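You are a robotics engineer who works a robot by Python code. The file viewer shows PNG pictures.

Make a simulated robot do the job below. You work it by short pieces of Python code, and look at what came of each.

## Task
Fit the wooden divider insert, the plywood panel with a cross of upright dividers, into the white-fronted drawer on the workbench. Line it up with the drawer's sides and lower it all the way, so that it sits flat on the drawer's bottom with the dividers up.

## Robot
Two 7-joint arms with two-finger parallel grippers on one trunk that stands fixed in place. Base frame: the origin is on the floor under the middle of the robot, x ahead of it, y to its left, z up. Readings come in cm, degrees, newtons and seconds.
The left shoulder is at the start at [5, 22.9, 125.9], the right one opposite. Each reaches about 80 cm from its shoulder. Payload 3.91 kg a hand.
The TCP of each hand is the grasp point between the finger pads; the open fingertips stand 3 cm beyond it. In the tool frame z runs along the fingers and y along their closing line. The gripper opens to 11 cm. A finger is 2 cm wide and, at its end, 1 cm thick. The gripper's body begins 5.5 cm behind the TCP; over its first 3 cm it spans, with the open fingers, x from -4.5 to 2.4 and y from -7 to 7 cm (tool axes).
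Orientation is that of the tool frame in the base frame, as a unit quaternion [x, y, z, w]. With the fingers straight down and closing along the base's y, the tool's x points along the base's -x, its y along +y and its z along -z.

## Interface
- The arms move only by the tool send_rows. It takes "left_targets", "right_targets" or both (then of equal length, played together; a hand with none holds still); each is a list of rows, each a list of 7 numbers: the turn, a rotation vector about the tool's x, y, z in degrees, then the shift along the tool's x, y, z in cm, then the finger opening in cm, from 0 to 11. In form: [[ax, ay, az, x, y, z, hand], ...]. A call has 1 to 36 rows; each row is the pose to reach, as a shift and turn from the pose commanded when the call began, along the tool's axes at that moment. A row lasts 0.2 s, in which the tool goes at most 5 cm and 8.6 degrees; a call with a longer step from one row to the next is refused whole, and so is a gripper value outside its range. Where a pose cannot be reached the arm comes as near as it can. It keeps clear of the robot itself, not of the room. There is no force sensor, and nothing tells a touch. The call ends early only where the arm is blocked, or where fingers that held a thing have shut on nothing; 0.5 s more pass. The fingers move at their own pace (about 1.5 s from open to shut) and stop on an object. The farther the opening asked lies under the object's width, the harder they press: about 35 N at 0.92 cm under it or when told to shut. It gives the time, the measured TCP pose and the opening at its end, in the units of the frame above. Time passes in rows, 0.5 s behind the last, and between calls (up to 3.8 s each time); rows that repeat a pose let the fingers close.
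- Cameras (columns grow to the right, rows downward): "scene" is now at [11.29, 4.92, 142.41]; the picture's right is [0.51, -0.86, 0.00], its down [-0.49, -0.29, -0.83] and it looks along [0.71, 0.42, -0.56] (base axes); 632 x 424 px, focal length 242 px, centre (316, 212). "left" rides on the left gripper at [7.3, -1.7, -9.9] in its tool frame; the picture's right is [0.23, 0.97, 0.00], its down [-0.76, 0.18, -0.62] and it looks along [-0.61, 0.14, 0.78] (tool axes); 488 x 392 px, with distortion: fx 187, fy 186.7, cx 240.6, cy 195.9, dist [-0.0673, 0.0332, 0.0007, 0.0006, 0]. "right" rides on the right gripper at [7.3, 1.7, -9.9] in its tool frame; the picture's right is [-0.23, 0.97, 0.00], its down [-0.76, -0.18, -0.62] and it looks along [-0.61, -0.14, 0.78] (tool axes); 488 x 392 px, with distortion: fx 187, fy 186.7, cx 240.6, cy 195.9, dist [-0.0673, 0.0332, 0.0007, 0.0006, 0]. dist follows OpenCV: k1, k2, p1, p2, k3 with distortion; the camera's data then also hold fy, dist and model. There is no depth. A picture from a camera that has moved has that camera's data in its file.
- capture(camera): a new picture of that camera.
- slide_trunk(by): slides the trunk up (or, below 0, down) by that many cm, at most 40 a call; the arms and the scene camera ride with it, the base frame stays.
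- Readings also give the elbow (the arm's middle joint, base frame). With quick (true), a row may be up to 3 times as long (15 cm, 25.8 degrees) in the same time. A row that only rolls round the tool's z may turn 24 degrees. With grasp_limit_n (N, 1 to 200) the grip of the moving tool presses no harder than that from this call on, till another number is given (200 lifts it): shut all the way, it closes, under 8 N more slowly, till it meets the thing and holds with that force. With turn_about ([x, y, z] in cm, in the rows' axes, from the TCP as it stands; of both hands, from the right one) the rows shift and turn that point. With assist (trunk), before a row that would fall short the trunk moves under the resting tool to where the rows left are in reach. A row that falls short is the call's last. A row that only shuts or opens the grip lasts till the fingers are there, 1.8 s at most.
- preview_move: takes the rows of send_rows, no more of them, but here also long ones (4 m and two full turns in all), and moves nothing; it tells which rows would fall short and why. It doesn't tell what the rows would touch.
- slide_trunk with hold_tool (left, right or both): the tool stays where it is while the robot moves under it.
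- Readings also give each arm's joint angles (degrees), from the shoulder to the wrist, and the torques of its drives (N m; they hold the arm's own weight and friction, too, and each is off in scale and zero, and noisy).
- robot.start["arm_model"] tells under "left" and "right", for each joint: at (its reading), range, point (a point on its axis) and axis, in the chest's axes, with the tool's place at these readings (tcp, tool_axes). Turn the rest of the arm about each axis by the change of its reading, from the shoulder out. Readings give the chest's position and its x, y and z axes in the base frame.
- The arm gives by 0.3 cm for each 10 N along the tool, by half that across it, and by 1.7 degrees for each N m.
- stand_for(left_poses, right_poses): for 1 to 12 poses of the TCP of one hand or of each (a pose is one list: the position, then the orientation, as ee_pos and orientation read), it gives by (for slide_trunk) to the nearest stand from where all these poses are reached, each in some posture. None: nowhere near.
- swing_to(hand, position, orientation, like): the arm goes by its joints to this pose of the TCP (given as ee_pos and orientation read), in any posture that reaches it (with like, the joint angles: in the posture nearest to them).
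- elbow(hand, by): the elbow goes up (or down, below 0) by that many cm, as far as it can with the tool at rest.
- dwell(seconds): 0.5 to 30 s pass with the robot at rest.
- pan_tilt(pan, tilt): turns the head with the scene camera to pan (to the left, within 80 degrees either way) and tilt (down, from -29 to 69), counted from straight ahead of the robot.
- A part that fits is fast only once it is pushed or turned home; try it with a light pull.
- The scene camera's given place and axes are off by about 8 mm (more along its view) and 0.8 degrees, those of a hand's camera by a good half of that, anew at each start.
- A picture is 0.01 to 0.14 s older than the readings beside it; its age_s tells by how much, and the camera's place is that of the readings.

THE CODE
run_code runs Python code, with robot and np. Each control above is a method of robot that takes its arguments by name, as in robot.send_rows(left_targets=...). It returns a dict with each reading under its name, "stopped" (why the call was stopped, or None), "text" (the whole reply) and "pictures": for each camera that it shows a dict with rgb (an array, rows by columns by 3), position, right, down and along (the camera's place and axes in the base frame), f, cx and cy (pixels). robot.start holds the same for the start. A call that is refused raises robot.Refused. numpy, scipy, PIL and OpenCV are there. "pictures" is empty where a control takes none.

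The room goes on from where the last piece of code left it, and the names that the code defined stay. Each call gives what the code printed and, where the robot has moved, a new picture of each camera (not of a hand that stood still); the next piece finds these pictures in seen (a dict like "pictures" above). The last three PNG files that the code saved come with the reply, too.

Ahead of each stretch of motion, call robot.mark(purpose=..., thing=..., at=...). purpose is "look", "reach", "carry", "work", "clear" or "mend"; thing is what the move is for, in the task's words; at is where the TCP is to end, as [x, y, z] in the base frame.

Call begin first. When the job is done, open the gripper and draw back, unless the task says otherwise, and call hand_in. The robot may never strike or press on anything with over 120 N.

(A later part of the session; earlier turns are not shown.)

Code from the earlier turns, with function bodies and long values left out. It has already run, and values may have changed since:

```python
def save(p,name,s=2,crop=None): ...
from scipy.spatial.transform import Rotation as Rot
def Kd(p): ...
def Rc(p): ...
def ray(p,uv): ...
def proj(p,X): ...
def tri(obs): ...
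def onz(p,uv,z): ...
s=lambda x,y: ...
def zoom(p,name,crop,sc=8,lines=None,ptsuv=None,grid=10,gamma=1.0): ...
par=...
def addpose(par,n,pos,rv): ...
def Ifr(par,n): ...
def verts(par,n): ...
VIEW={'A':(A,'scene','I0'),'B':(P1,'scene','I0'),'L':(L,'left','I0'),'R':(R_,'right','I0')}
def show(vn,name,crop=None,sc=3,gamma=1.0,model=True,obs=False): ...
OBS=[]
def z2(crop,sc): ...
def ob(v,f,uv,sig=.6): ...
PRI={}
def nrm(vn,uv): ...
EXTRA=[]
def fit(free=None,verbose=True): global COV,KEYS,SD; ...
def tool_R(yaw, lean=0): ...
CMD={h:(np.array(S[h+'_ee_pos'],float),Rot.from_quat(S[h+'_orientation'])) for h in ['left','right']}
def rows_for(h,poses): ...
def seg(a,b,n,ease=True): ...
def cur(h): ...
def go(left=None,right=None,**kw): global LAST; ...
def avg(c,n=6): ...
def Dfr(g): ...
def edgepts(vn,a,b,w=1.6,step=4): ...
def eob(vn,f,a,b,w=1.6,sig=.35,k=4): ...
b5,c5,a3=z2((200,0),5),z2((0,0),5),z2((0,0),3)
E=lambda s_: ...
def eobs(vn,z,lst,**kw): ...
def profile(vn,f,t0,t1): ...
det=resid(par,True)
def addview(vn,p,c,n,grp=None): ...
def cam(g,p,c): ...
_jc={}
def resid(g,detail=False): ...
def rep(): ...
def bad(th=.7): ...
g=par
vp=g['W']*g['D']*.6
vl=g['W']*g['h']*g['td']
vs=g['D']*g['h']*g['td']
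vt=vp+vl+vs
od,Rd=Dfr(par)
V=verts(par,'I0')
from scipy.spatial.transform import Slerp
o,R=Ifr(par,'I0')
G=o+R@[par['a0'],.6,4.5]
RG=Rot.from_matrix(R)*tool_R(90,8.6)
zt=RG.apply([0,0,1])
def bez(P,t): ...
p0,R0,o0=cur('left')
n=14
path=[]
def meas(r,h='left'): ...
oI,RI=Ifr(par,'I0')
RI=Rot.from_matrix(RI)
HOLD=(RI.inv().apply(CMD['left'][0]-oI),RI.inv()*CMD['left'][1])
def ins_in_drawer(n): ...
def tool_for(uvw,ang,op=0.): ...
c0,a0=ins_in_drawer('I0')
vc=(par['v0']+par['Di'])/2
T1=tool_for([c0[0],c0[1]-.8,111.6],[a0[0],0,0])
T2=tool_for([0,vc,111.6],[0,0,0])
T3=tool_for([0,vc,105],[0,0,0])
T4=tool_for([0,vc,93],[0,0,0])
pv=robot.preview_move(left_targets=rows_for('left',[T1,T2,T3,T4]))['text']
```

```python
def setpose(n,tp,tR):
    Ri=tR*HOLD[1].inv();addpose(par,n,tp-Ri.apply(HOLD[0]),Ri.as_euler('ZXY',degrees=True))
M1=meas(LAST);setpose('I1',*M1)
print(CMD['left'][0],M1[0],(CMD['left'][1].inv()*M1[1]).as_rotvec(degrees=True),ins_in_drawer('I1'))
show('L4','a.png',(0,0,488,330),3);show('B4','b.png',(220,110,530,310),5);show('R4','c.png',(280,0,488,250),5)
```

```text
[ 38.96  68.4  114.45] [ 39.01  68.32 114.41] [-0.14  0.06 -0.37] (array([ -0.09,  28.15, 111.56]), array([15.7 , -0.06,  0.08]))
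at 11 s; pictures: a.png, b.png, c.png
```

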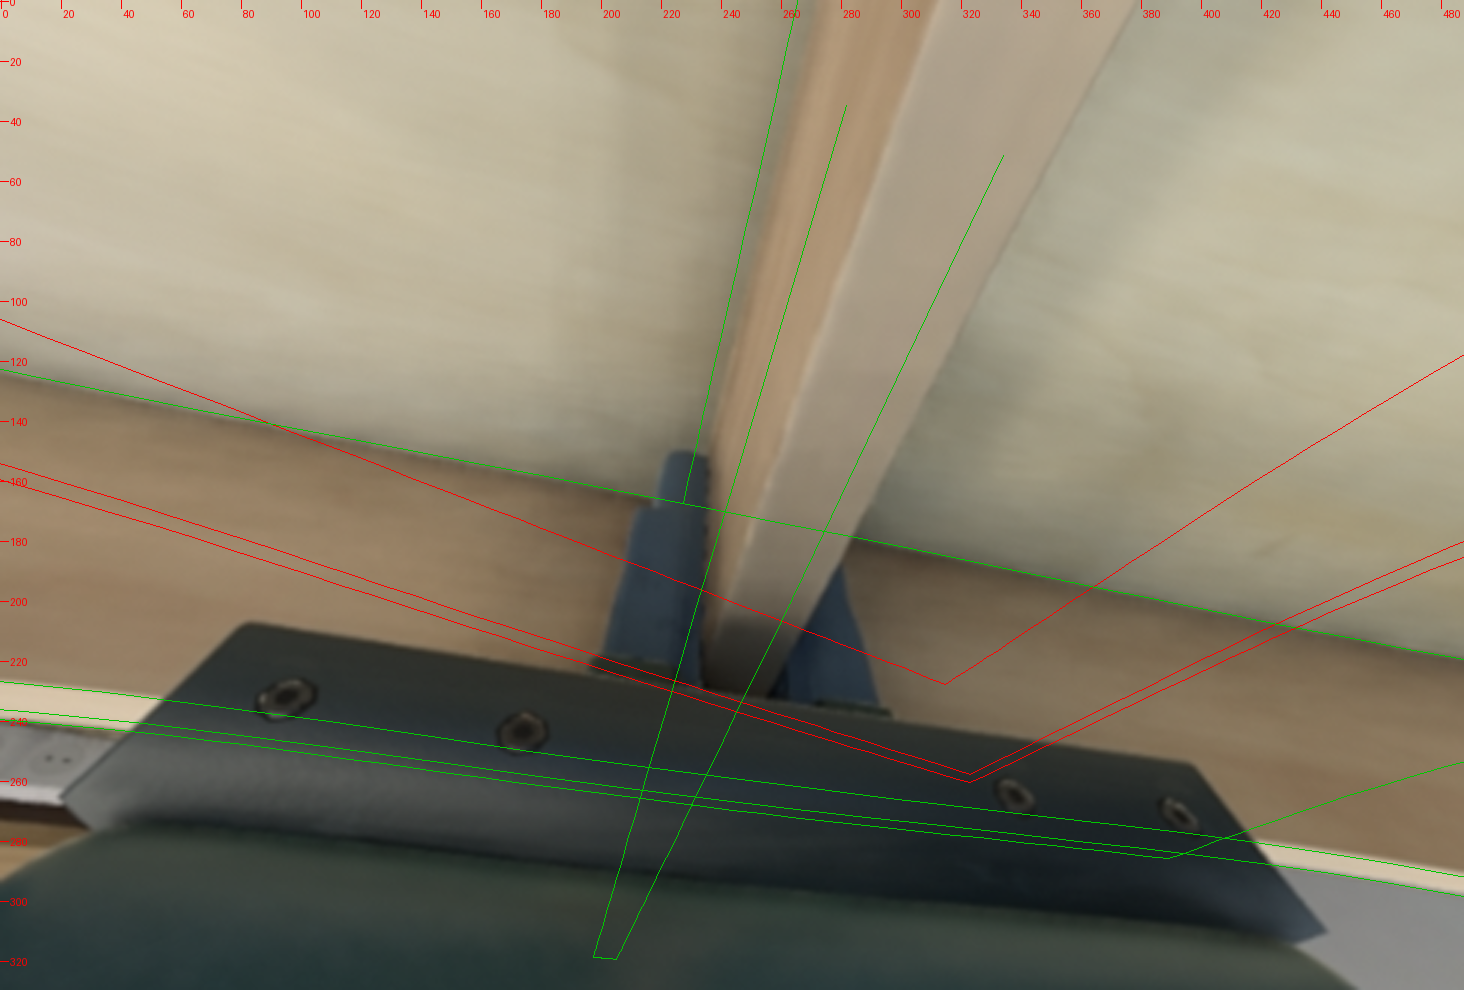

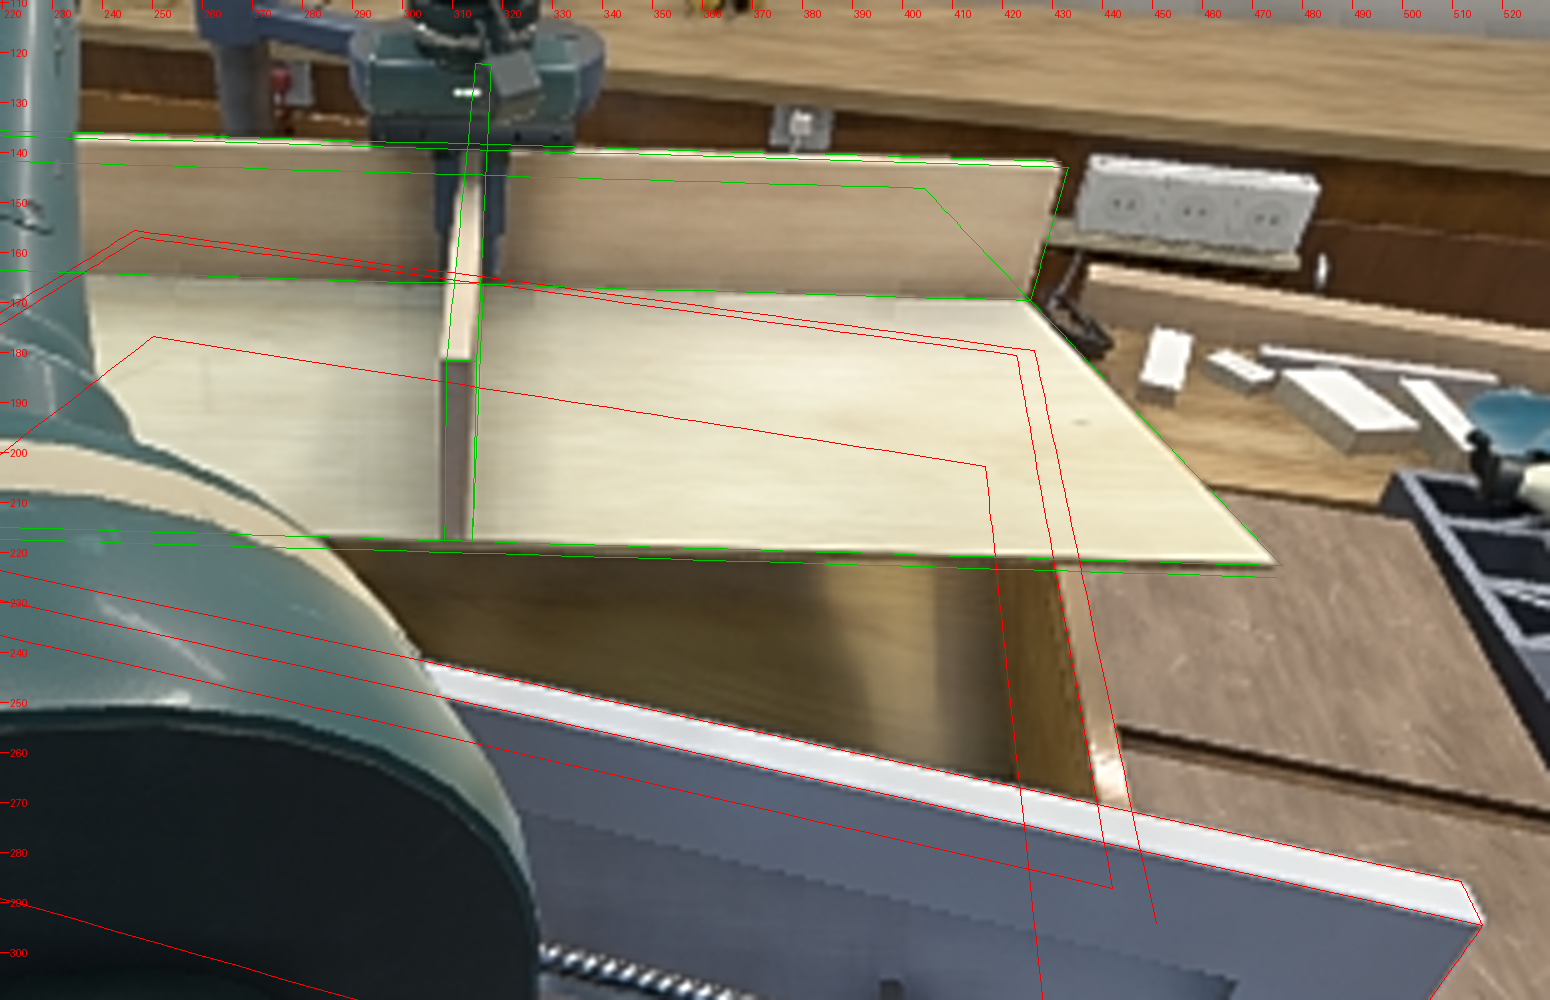

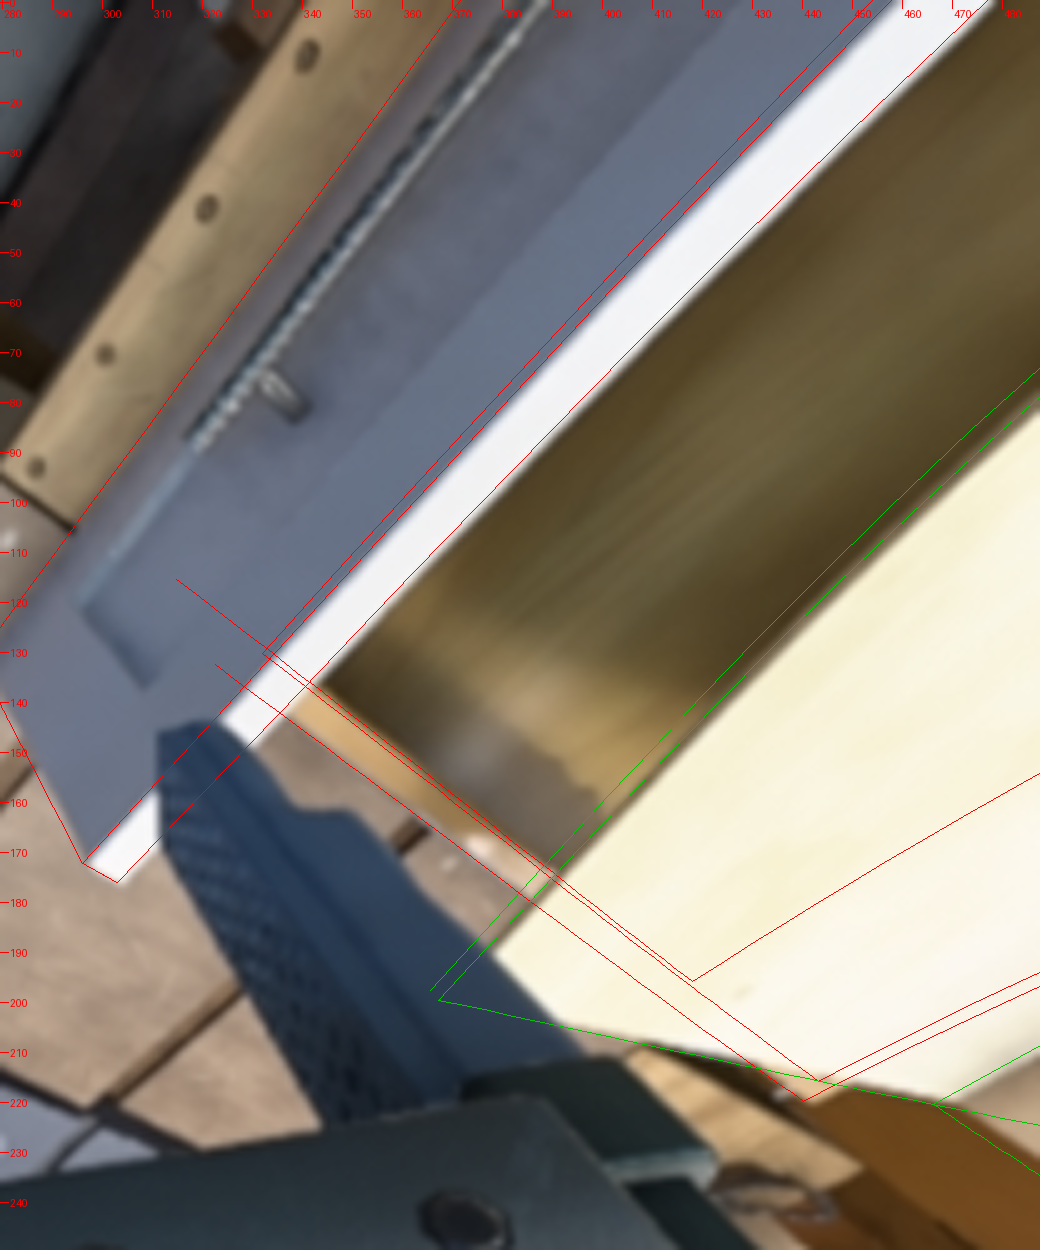

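```python
def mob(vn,f,xr=(3,1e4),yr=(3,1e4),tr=(0.02,.98),**kw):
    f=E(f);p,c,n=VIEW[vn];q=cam(par,p,c);V=verts(par,n);H,W_=p['rgb'].shape[:2]
    Q=V[f[0]]+np.linspace(*tr,1500)[:,None]*(V[f[1]]-V[f[0]]);Xc=(Q-q['position'])@Rc(q)
    Q=Q[(Xc[:,2]>1)&(np.hypot(Xc[:,0],Xc[:,1])<1.9*Xc[:,2])]
    if len(Q)<2: print('out',vn,f);return
    U=proj(q,Q);U=U[(U[:,0]>xr[0])&(U[:,0]<min(xr[1],W_-4))&(U[:,1]>yr[0])&(U[:,1]<min(yr[1],H-4))]
    if len(U)<2: print('out',vn,f);return
    eob(vn,f,U[0],U[-1],**kw)
OBS[:]=[o for o in OBS if not(o[0]=='L3' and o[1] in [('SbFR','XbFR')])]
OBS[:]=[(v,f,uv,2.0 if v=='L3' else sg) for v,f,uv,sg in OBS]
def left_obs(vn,w=4):
    eobs(vn,a3,[('StFR-StBR',(932,10),(735,560)),('StFL-StBL',(1133,10),(815,605)),('GtFR-GtFL',(8,682),(150,698)),('GtBR-GtBL',(8,720),(115,731)),('GtFR-GtFL',(1275,842),(1455,868)),('GtBR-GtBL',(1295,868),(1455,894)),('GbFR-GbFL',(10,375),(620,493)),('GbFR-GbFL',(880,546),(1455,662))],w=w,sig=2.0)
left_obs('L4')
b4=z2((220,110),5);r4=z2((280,0),5)
eobs('B4',b4,[('pFR-pFL',(490,541),(1250,562)),('pFR-pBR',(1040,313),(1262,548)),('GbFR-GbFL',(560,287),(1015,298)),('GtBR-GtBL',(90,133),(350,141)),('GtBR-GtBL',(590,147),(1040,159)),('GtFR-GbFR',(1060,178),(1032,285)),('StFL-StBL',(442,345),(455,215)),('StFL-StFR',(450,360),(462,360)),('fiR-fiL',(440,662),(1445,878)),('foR-foL',(455,688),(1465,918)),('foR-fiR',(1466,890),(1479,913)),('siFR-siBR',(1058,585),(1095,790)),('soFR-soBR',(1085,585),(1128,795))])
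eobs('B4',b4,[('sbFR-sbBR',(1000,590),(1016,775))],w=3,sig=1)
eobs('R4',r4,[('pFR-pFL',(510,935),(1030,418)),('pFR-pBR',(650,1040),(920,1100)),('foR-foL',(235,708),(885,8)),('fiR-fiL',(335,662),(985,8)),('siFR-siBR',(325,692),(450,792)),('GbFR-GbFL',(960,1093),(1030,1053))])
def freekeys(skip=()): return [k for k in par if not k.startswith(tuple(skip))]
fit(verbose=False);rep();bad(.8)
def rehold(n,M):
    global HOLD
    oI,RI=Ifr(par,n);RI=Rot.from_matrix(RI);HOLD=(RI.inv().apply(M[0]-oI),RI.inv()*M[1]);print('tcp in insert',HOLD[0],(HOLD[1]*tool_R(90).inv()).as_euler('ZXY',degrees=True))
print(ins_in_drawer('I1'));rehold('I1',M1)
```

```text
rough L4 ('StFL', 'StBL') 0.72
rough B4 ('sbFR', 'sbBR') 0.48
dx=16.91±0.11, dy=48.01±0.12, dyaw=-44.77±0.14, Wf=91.38±0.34, tf=1.89±0.02, zf=108.04±0.32, zf0=87.02±0.37, Wi=72.56±0.32, ts=1.35±0.03, zs=102.87±0.34, v0=1.30±0.03, Di=52.96±0.36, zb=93.10±0.54, W=72.88±0.24, D=51.61±0.26, t=0.60±0.10, h=8.35±0.04, td=1.18±0.02, a0=1.76±0.06, b0=3.65±0.09, I0x=37.38±0.12, I0y=68.94±0.17, I0z=103.96±0.32, I0yaw=-29.35±0.14, I0pit=-8.70±0.11, I0rol=2.37±0.11, scenepx=0.05±0.13, scenepy=-0.26±0.26, scenepz=0.22±0.21, scenerx=0.38±0.13, scenery=0.04±0.12, scenerz=-0.26±0.13, leftpx=0.12±0.10, leftpy=0.26±0.20, leftpz=0.46±0.25, leftrx=-0.14±0.12, leftry=-0.20±0.12, leftrz=0.11±0.14, rightpx=0.18±0.16, rightpy=0.02±0.21, rightpz=0.12±0.27, rightrx=0.33±0.18, rightry=-0.09±0.16, rightrz=0.15±0.15, dpit=-3.52±0.16, drol=0.03±0.12, scenecu=-0.40±0.32, scenecv=-0.35±0.33, leftcu=-0.32±0.26, leftcv=-0.29±0.30, rightcu=-0.31±0.32, rightcv=-0.23±0.33, I1x=36.83±0.13, I1y=68.71±0.18, I1z=109.82±0.32, I1yaw=-28.98±0.20, I1pit=-3.65±0.14, I1rol=0.96±0.15
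[('L2', ('sbFR', 'sbBR'), array([0.8])), ('L2', ('sbFR', 'sbBR'), array([1.3])), ('B2', ('GtFL', 'GbFL'), array([-1.])), ('L3', ('StFR', 'StBR'), array([-1.3])), ('L3', ('StFL', 'StBL'), array([1.6])), ('L3', ('StFL', 'StBL'), array([0.9])), ('L3', ('GtFR', 'GtFL'), array([-1.6])), ('L3', ('GtFR', 'GtFL'), array([-1.6])), ('L3', ('GtBR', 'GtBL'), array([2.1])), ('L3', ('GtBR', 'GtBL'), array([2.3])), ('L4', ('StFR', 'StBR'), array([-1.1])), ('L4', ('GtFR', 'GtFL'), array([-1.2])), ('L4', ('GtFR', 'GtFL'), array([-1.1])), ('L4', ('GtBR', 'GtBL'), array([2.4])), ('L4', ('GtBR', 'GtBL'), array([2.4])), ('B4', ('sbFR', 'sbBR'), array([-2.3]))]
(array([ -0.44,  28.07, 111.57]), array([15.75, -0.27, -0.03]))
tcp in insert [2.02 0.42 4.66] [-0.04  8.82  0.14]
at 11 s; pictures: none, as the robot has not moved
```

```python
sm=lambda t:(1-np.cos(np.pi*np.clip(t,0,1)))/2
def corners(uvw,ang):
    R=Rot.from_euler('ZXY',ang,degrees=True)
    return {k:np.array(uvw)+R.apply([a*par['W']/2,b*par['D']/2,-par['t']]) for k,(a,b) in dict(FR=(1,-1),FL=(-1,-1),BR=(1,1),BL=(-1,1)).items()}
uc=par['Wi']/2-par['W']/2;vc=par['v0']+par['D']/2
c1,a1=ins_in_drawer('I1');tgt=np.array([uc-.45,vc+.45,106.2]);ang=np.array([0,2.2,1.6])
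path=[]
for i in range(1,17):
    s1,s2=sm(i/10),sm((i-7)/9);k=np.array([s1,s1,s2]);ka=np.array([s1,s2,s2])
    c=c1+(tgt-c1)*k;a=a1+(ang-a1)*ka;path.append(tool_for(c,a));cs=corners(c,a);print(i,cs['FL'],cs['FR'])
pv=robot.preview_move(left_targets=rows_for('left',path))['text'];print(pv)
if 'every row is in reach' in pv:
    robot.mark(purpose='carry',thing='wooden divider insert',at=[float(x) for x in path[-1][0]])
    r=go(left=path);M2=meas(r);setpose('I2',*M2);print(ins_in_drawer('I2'),tgt)
    addview('L5',avg('left'),'left','I2');addview('B5',avg('scene'),'scene','I2');addview('R5',avg('right'),'right','I2')
    show('L5','a.png',(0,0,488,330),2);show('B5','b.png',(220,110,530,310),5);show('R5','c.png',(280,0,488,250),5)
```

```text
1 [-28.74  -6.49 111.07] [ 41.54  12.83 111.11]
2 [-29.42  -5.96 111.07] [ 41.22  11.97 111.11]
3 [-30.46  -5.12 111.07] [ 40.69  10.66 111.11]
4 [-31.73  -4.02 111.07] [ 39.97   9.02 111.11]
5 [-33.08  -2.75 111.07] [ 39.11   7.24 111.11]
6 [-34.38  -1.41 111.07] [ 38.17   5.5  111.11]
7 [-35.49  -0.17 111.07] [ 37.27   3.96 111.11]
8 [-36.34   0.85 110.91] [ 36.51   2.76 110.89]
9 [-36.87   1.52 110.44] [ 36.     2.01 110.23]
10 [-37.05   1.75 109.71] [ 35.82   1.76 109.23]
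11 [-37.05   1.76 108.82] [ 35.82   1.77 108.01]
12 [-37.06   1.76 107.88] [ 35.81   1.78 106.7 ]
13 [-37.06   1.76 106.99] [ 35.81   1.8  105.47]
14 [-37.05   1.76 106.26] [ 35.8    1.82 104.47]
15 [-37.05   1.75 105.79] [ 35.8    1.83 103.82]
16 [-37.05   1.75 105.63] [ 35.8    1.83 103.59]
every row is in reach
t: 14.4
left_ee_pos: [37.94, 67.15, 109.08]
left_orientation: [-0.381, 0.922, 0.037, 0.052]
left_opening: 1.19
left_joint angles: [-18.7, 107.5, -2.2, 68.7, -70.7, 71.1, -155.2]
left_joint torques: [11.65, 20.63, 10.54, -4.98, -0.35, -0.26, -0.1]
left_elbow: [9.89, 52.47, 134.09]
right_ee_pos: [34.79, 6.47, 129.42]
right_orientation: [0.001, 1.0, 0.0, 0.0]
right_opening: 11.02
right_joint angles: [114.4, 2.3, -74.7, 85.8, 114.2, -106.6, 90.5]
right_joint torques: [9.5, 2.52, 4.81, -2.35, -0.14, -0.06, 0.03]
right_elbow: [33.05, -22.35, 139.04]
left joints allow a turn about the tool's z of: [20.0, -360.0]
trunk travel left (down, up): [-47.9, 2.4]
chest position: [-0.01, 0.26, 125.87]
chest axes: [[1.0, 0.0, -0.001], [0.0, 1.0, -0.0019], [0.001, 0.0019, 1.0]]
head pan, tilt: [61.9, 36.0]
stopped None
(array([ -0.69,  27.52, 106.2 ]), array([-0.16,  1.84,  1.49])) [ -0.61  27.56 106.2 ]
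at 14 s; pictures: scene, left, a.png, b.png, c.png
```

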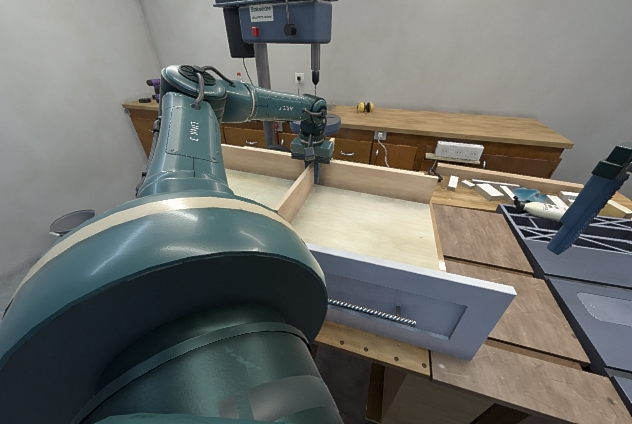

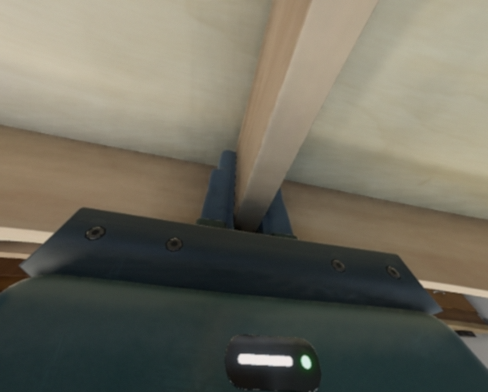

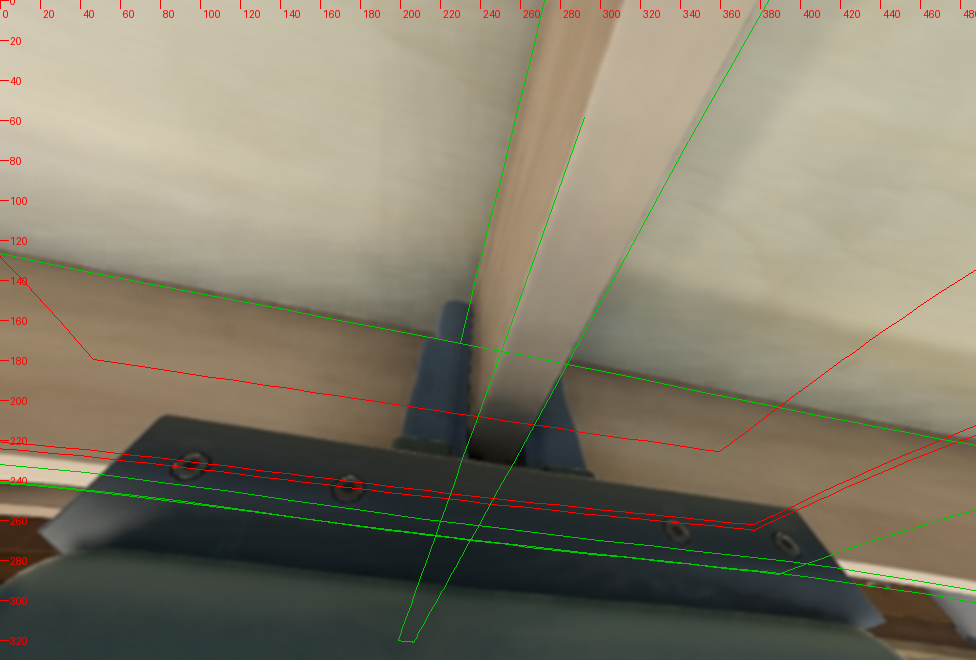

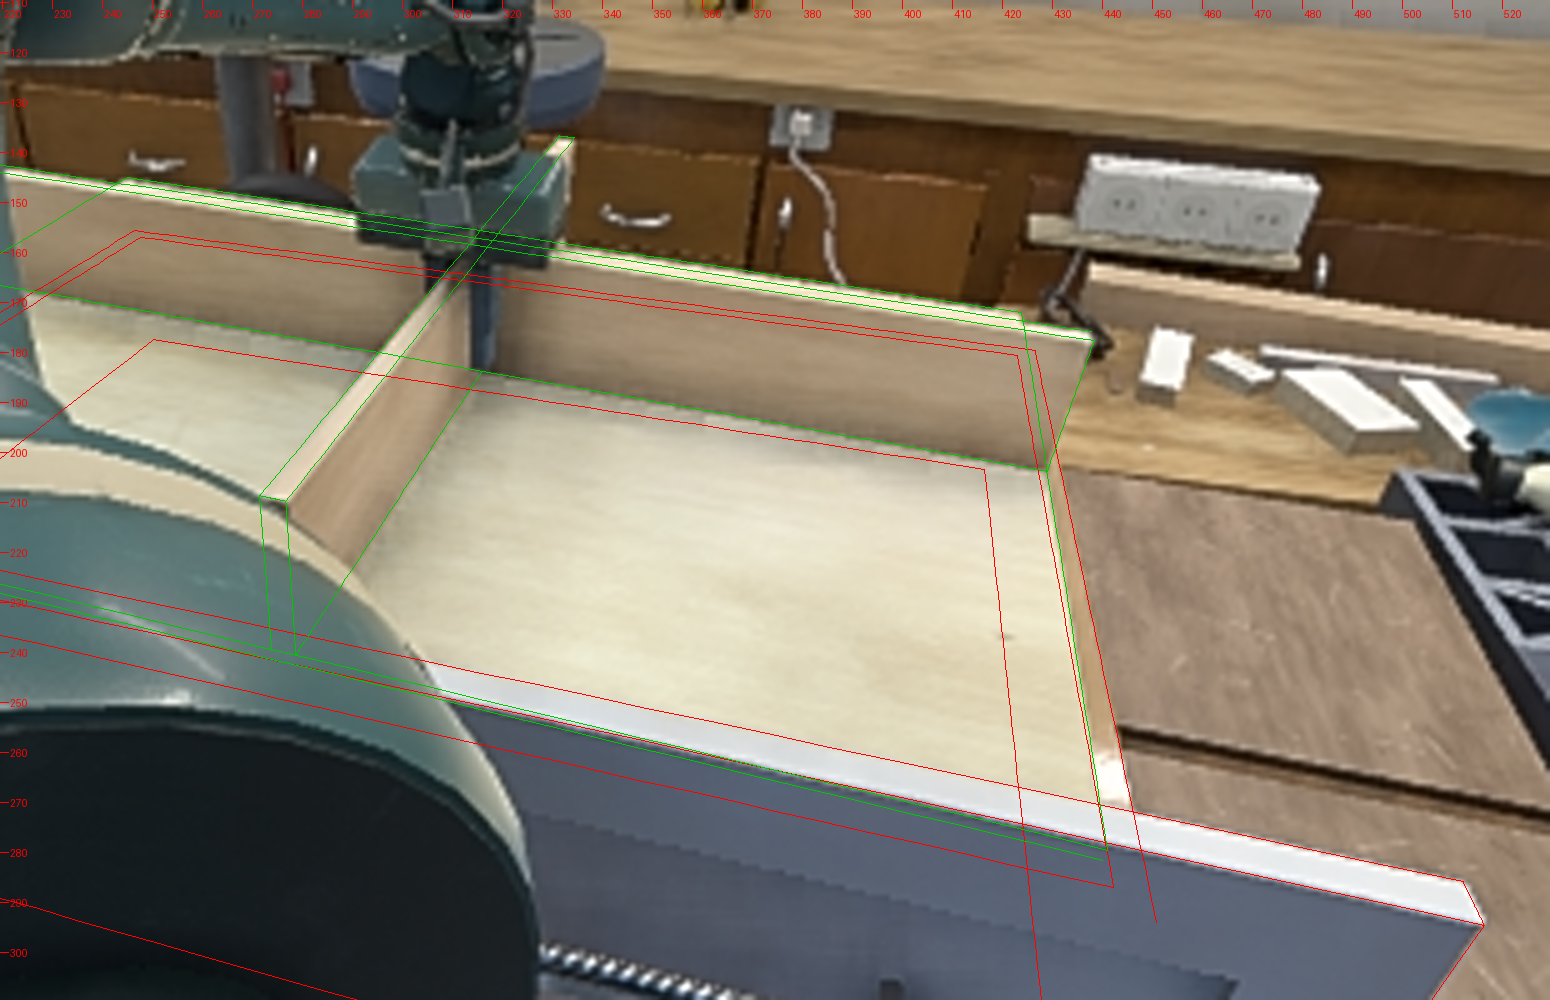

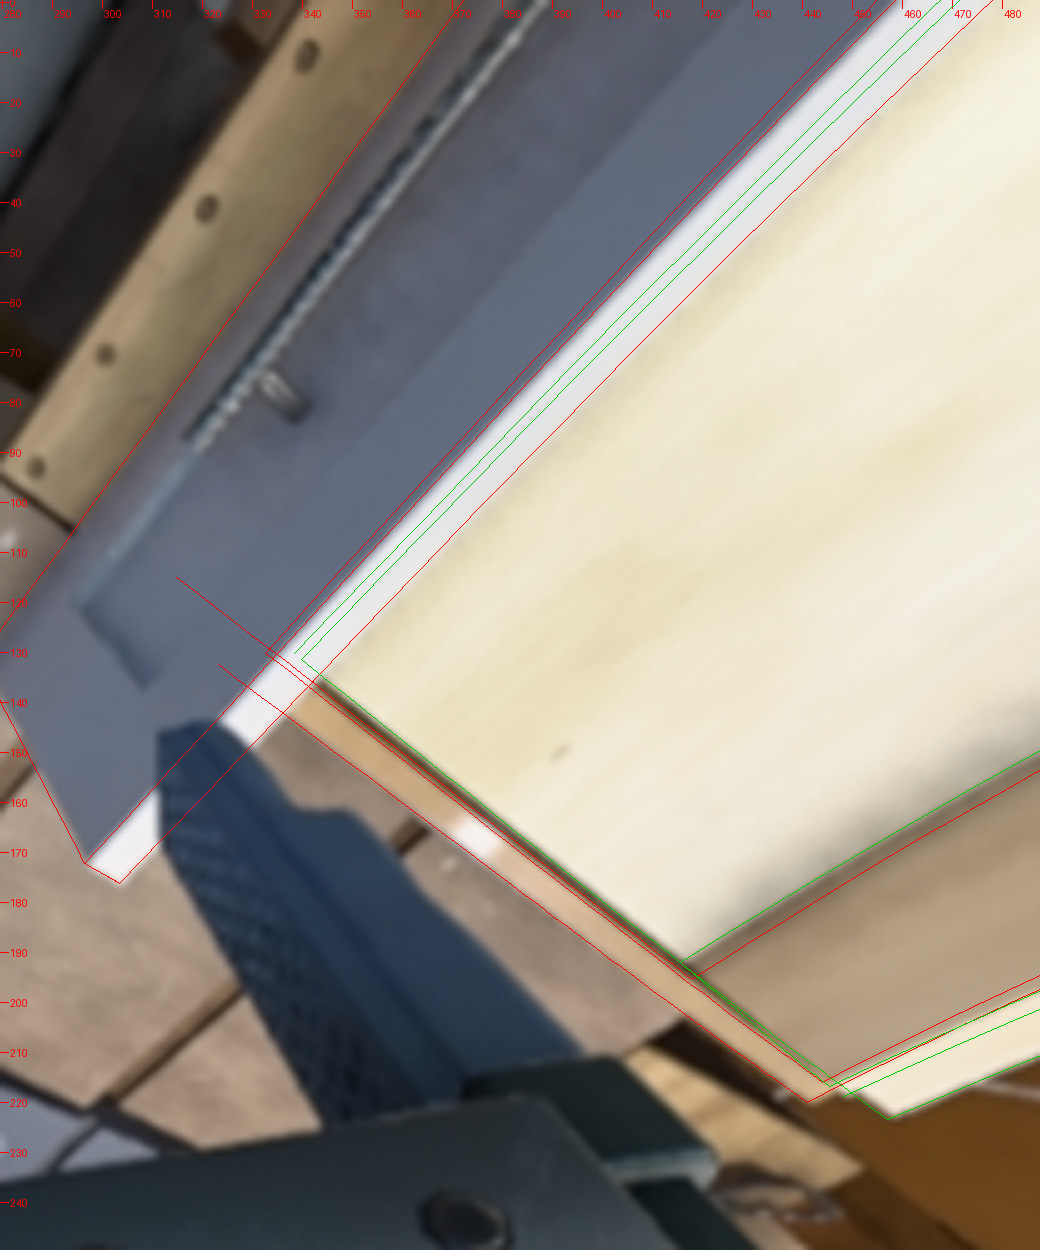

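```python
left_obs('L5')
mob('R5','pFR-pBR',(348,410));mob('R5','pFR-pBR',(449,456),tr=(0,1));mob('R5','pBR-pBL',(461,486));mob('R5','GtFR-GtFL',(452,486));mob('R5','GbFR-GbFL',(422,486),sig=.8,w=2.5)
mob('R5','soFR-soBR',(340,362));mob('R5','soFR-soBR',(385,436));mob('R5','foR-foL',(328,450));mob('R5','foR-fiR',tr=(.2,.8))
mob('B5','pFR-pBR',yr=(207,255));mob('B5','soFR-soBR',yr=(208,268));mob('B5','GtFR-GbFR',tr=(.15,.7));mob('B5','GbFR-GbFL',(325,425));mob('B5','GbFR-GbFL',(230,292));mob('B5','GtFR-GtFL',(335,432));mob('B5','GtFR-GtFL',(225,288))
mob('B5','pBR-pBL',(335,410));mob('B5','pBR-pBL',(250,288));mob('B5','StFR-StBR',yr=(172,206));mob('B5','StFL-StFR',tr=(.3,.7));mob('B5','StBL-StBR',tr=(.3,.7),sig=.6);mob('B5','foR-foL',(315,510));mob('B5','foR-fiR',tr=(.2,.8));mob('B5','foR-fbR',tr=(.1,.9))
fit(verbose=False);rep();bad(.8)
c2,a2=ins_in_drawer('I2');print(c2,a2,corners(c2,a2));rehold('I2',M2)
show('R5','a.png',(400,170,488,240),14,model=False);show('L2','b.png',(420,90,488,170),14,model=True,obs=True);show('L5','c.png',(0,200,488,350),3,model=False)
```

```text
rough R5 ('pFR', 'pBR') 0.42
rough B5 ('GtFR', 'GtFL') 0.5
dx=16.91±0.10, dy=48.03±0.11, dyaw=-44.72±0.13, Wf=91.42±0.31, tf=1.89±0.02, zf=107.92±0.31, zf0=86.88±0.35, Wi=72.55±0.29, ts=1.34±0.03, zs=102.77±0.33, v0=1.30±0.03, Di=52.92±0.33, zb=93.00±0.52, W=72.91±0.21, D=51.71±0.22, t=0.60±0.10, h=8.35±0.04, td=1.18±0.02, a0=1.77±0.06, b0=3.62±0.07, I0x=37.38±0.12, I0y=69.01±0.15, I0z=103.82±0.31, I0yaw=-29.30±0.13, I0pit=-8.72±0.11, I0rol=2.37±0.10, scenepx=0.06±0.13, scenepy=-0.19±0.26, scenepz=0.29±0.20, scenerx=0.36±0.12, scenery=0.03±0.11, scenerz=-0.30±0.12, leftpx=0.12±0.10, leftpy=0.22±0.19, leftpz=0.57±0.24, leftrx=-0.12±0.12, leftry=-0.16±0.11, leftrz=0.08±0.13, rightpx=0.21±0.16, rightpy=-0.01±0.20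, rightpz=0.20±0.26, rightrx=0.33±0.17, rightry=-0.12±0.15, rightrz=0.08±0.14, dpit=-3.54±0.15, drol=0.03±0.12, scenecu=-0.35±0.31, scenecv=-0.37±0.33, leftcu=-0.30±0.25, leftcv=-0.29±0.30, rightcu=-0.30±0.31, rightcv=-0.20±0.33, I1x=36.84±0.13, I1y=68.79±0.16, I1z=109.70±0.31, I1yaw=-28.96±0.19, I1pit=-3.67±0.14, I1rol=0.96±0.15, I2x=35.95±0.14, I2y=68.28±0.16, I2z=104.23±0.31, I2yaw=-44.64±0.17, I2pit=-1.85±0.17, I2rol=1.54±0.15
[('L2', ('sbFR', 'sbBR'), array([0.8])), ('L2', ('sbFR', 'sbBR'), array([1.3])), ('B2', ('GtFL', 'GbFL'), array([-1.])), ('L3', ('StFR', 'StBR'), array([-1.2])), ('L3', ('StFL', 'StBL'), array([1.5])), ('L3', ('GtFR', 'GtFL'), array([-1.4])), ('L3', ('GtFR', 'GtFL'), array([-1.3])), ('L3', ('GtBR', 'GtBL'), array([2.4])), ('L3', ('GtBR', 'GtBL'), array([2.6])), ('L4', ('StFR', 'StBR'), array([-1.])), ('L4', ('GtFR', 'GtFL'), array([-1.])), ('L4', ('GtFR', 'GtFL'), array([-0.9])), ('L4', ('GtBR', 'GtBL'), array([2.6])), ('L4', ('GtBR', 'GtBL'), array([2.6])), ('B4', ('sbFR', 'sbBR'), array([-2.2])), ('L5', ('StFR', 'StBR'), array([-1.1])), ('L5', ('StFL', 'StBL'), array([0.9])), ('L5', ('GtFR', 'GtFL'), array([-1.3])), ('L5', ('GtFR', 'GtFL'), array([-1.3])), ('L5', ('GtBR', 'GtBL'), array([2.7])), ('L5', ('GtBR', 'GtBL'), array([2.2])), ('L5', ('GtFR', 'GtFL'), array([-0.8])), ('B5', ('GtFR', 'GtFL'), array([1.2]))]
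[ -0.72  27.47 105.94] [0.08 1.68 1.51] {'FR': array([ 35.74,   1.72, 103.62]), 'FL': array([-37.15,   1.57, 105.54]), 'BR': array([ 35.67,  53.41, 105.13]), 'BL': array([-37.22,  53.25, 107.05])}
tcp in insert [2.08 0.44 4.92] [-0.31  9.    0.11]
at 14 s; pictures: a.png, b.png, c.png
```

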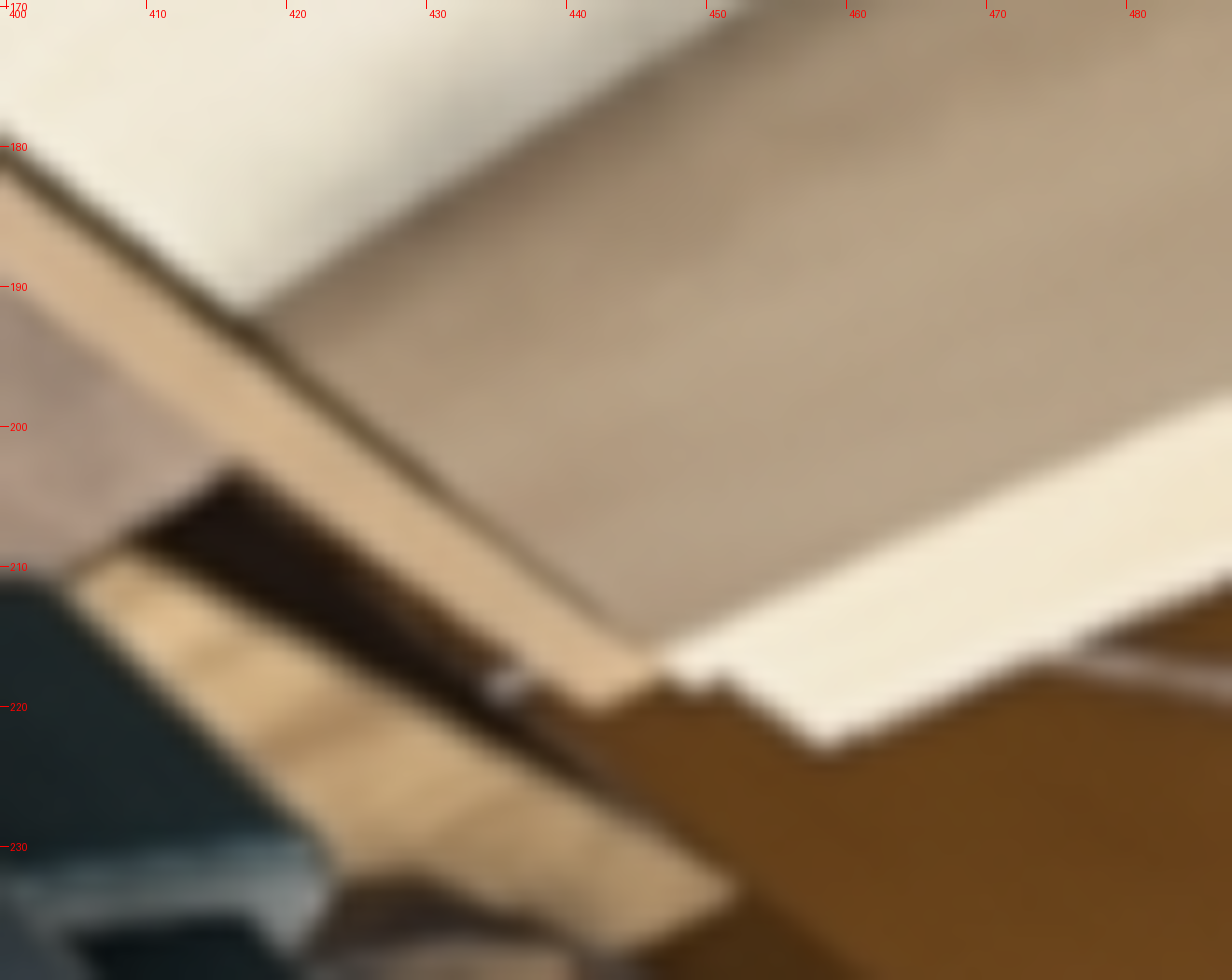

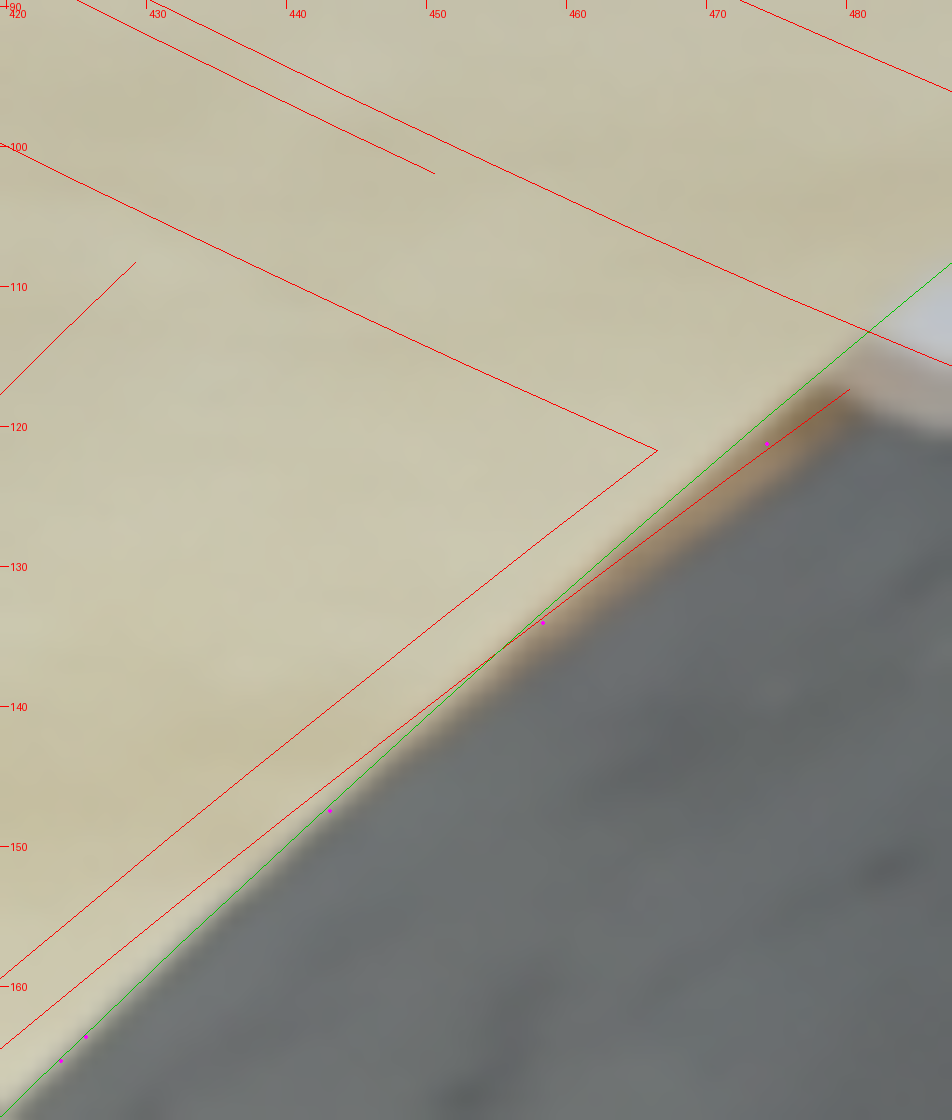

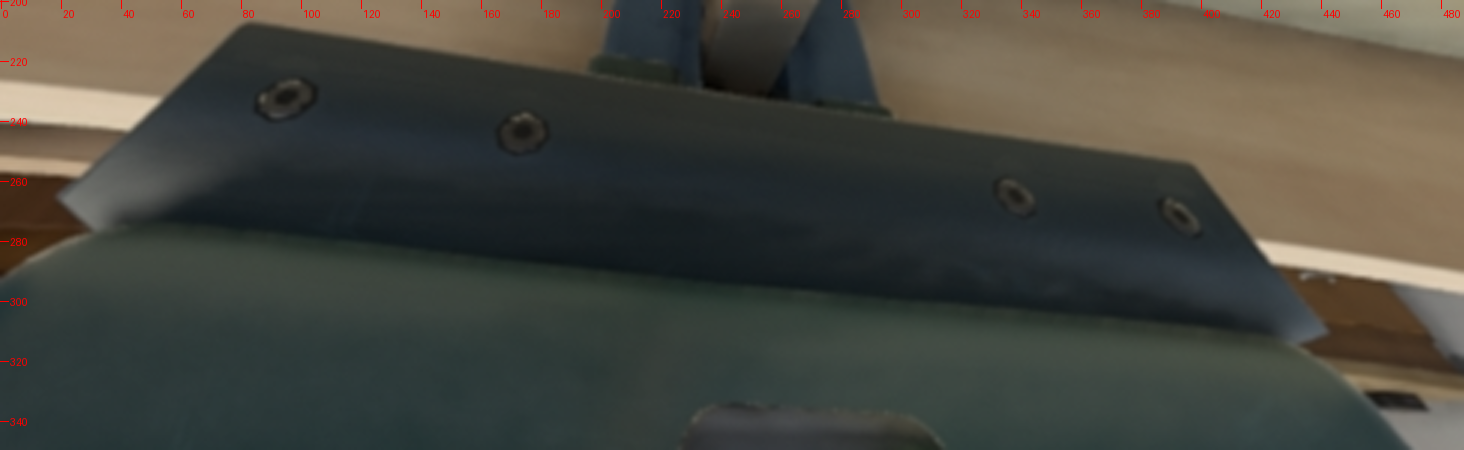

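```python
rehold('I2',CMD['left'])
uc=par['Wi']/2-par['W']/2;vc=par['v0']+par['D']/2;zs=par['zs']
keys=[([c2[0],c2[1],105.6],[.05,1.8,1.52]),
([c2[0]+.03,c2[1],104.9],[.03,2.0,1.55]),
([c2[0]+.1,c2[1]-.03,104.2],[0,2.2,1.6]),
([uc-.25,vc+.15,103.85],[0,2.2,1.6]),
([uc-.08,vc+.03,103.7],[0,2.2,1.6]),
([uc-.02,vc-.02,103.5],[0,2.1,1.55]),
([uc-.02,vc-.02,103.15],[0,1.85,1.35]),
([uc-.02,vc-.02,102.75],[0,1.5,1.1]),
([uc-.02,vc-.02,102.35],[0,1.1,.8]),
([uc-.02,vc-.02,101.95],[0,.7,.5]),
([uc-.04,vc,101.55],[0,.35,.25]),
([uc-.08,vc+.04,101.2],[0,.1,.08]),
([uc-.1,vc+.06,101.0],[0,0,0])]
for c,a in keys: print({k:v for k,v in corners(c,a).items()})
path=[tool_for(c,a) for c,a in keys]
robot.mark(purpose='carry',thing='wooden divider insert',at=[float(x) for x in path[-1][0]])
r=go(left=path);M3=meas(r)
HC=HOLD;rehold('I2',M2);HM=HOLD;setpose('I3',*M3);HOLD=HC;print(ins_in_drawer('I3'),keys[-1])
print(M3[0]-CMD['left'][0],(CMD['left'][1].inv()*M3[1]).as_rotvec(degrees=True))
addview('L6',avg('left'),'left','I3');addview('B6',avg('scene'),'scene','I3');addview('R6',avg('right'),'right','I3')
show('L6','a.png',(0,0,488,330),2);show('B6','b.png',(220,110,530,310),5);show('R6','c.png',(280,0,488,250),5)
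```

```text
tcp in insert [2.16 0.45 4.93] [-0.16  9.35  0.23]
{'FR': array([ 35.72,   1.71, 103.22]), 'FL': array([-37.16,   1.59, 105.15]), 'BR': array([ 35.68,  53.39, 104.85]), 'BL': array([-37.2 ,  53.27, 106.78])}
{'FR': array([ 35.74,   1.71, 102.41]), 'FL': array([-37.14,   1.6 , 104.38]), 'BR': array([ 35.72,  53.38, 104.22]), 'BL': array([-37.16,  53.28, 106.19])}
{'FR': array([ 35.8 ,   1.67, 101.59]), 'FL': array([-37.08,   1.59, 103.63]), 'BR': array([ 35.8 ,  53.34, 103.58]), 'BL': array([-37.08,  53.26, 105.61])}
{'FR': array([ 36.  ,   1.53, 101.24]), 'FL': array([-36.89,   1.46, 103.28]), 'BR': array([ 36.  ,  53.2 , 103.23]), 'BL': array([-36.89,  53.12, 105.26])}
{'FR': array([ 36.17,   1.41, 101.09]), 'FL': array([-36.72,   1.34, 103.13]), 'BR': array([ 36.17,  53.08, 103.08]), 'BL': array([-36.72,  53.  , 105.11])}
{'FR': array([ 36.23,   1.36, 100.97]), 'FL': array([-36.66,   1.29, 102.94]), 'BR': array([ 36.23,  53.03, 102.86]), 'BL': array([-36.66,  52.96, 104.83])}
{'FR': array([ 36.23,   1.34, 100.86]), 'FL': array([-36.66,   1.29, 102.57]), 'BR': array([ 36.23,  53.02, 102.53]), 'BL': array([-36.66,  52.97, 104.24])}
{'FR': array([ 36.24,   1.33, 100.77]), 'FL': array([-36.66,   1.29, 102.17]), 'BR': array([ 36.24,  53.01, 102.13]), 'BL': array([-36.66,  52.98, 103.53])}
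{'FR': array([ 36.24,   1.31, 100.74]), 'FL': array([-36.66,   1.29, 101.76]), 'BR': array([ 36.24,  53.01, 101.74]), 'BL': array([-36.66,  52.99, 102.76])}
{'FR': array([ 36.25,   1.3 , 100.72]), 'FL': array([-36.66,   1.29, 101.35]), 'BR': array([ 36.25,  53.  , 101.35]), 'BL': array([-36.66,  52.99, 101.98])}
{'FR': array([ 36.23,   1.31, 100.63]), 'FL': array([-36.67,   1.31, 100.95]), 'BR': array([ 36.23,  53.01, 100.95]), 'BL': array([-36.67,  53.01, 101.27])}
{'FR': array([ 36.2 ,   1.34, 100.5 ]), 'FL': array([-36.71,   1.34, 100.61]), 'BR': array([ 36.2 ,  53.05, 100.59]), 'BL': array([-36.71,  53.05, 100.7 ])}
{'FR': array([ 36.18,   1.36, 100.4 ]), 'FL': array([-36.73,   1.36, 100.4 ]), 'BR': array([ 36.18,  53.07, 100.4 ]), 'BL': array([-36.73,  53.07, 100.4 ])}
t: 17.3
left_ee_pos: [37.88, 66.73, 104.3]
left_orientation: [-0.383, 0.923, 0.02, 0.044]
left_opening: 1.19
left_joint angles: [-27.1, 104.9, 1.6, 68.5, -69.6, 66.4, -155.5]
left_joint torques: [11.96, 18.34, 9.04, -3.97, -0.06, 0.13, 0.17]
left_elbow: [10.36, 52.75, 132.19]
right_ee_pos: [34.83, 6.51, 129.41]
right_orientation: [0.001, 1.0, 0.0, -0.001]
right_opening: 11.02
right_joint angles: [114.4, 2.3, -74.7, 85.8, 114.2, -106.6, 90.5]
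right_joint torques: [9.56, 2.28, 4.65, -2.42, -0.14, -0.07, 0.0]
right_elbow: [33.05, -22.35, 139.04]
left joints allow a turn about the tool's z of: [10.0, -360.0]
trunk travel left (down, up): [-47.9, 2.4]
chest position: [0.03, 0.29, 125.87]
chest axes: [[1.0, 0.0, -0.0015], [0.0, 1.0, -0.0023], [0.0015, 0.0023, 1.0]]
head pan, tilt: [61.9, 36.0]
stopped None
tcp in insert [2.08 0.44 4.92] [-0.31  9.    0.11]
(array([ -0.34,  27.29, 101.1 ]), array([0.11, 0.07, 0.06])) ([-0.2781719495505456, 27.215456539594367, 101.0], [0, 0, 0])
[-0.06  0.15  0.09] [0.07 0.28 0.05]
at 17 s; pictures: scene, left, a.png, b.png, c.png
```

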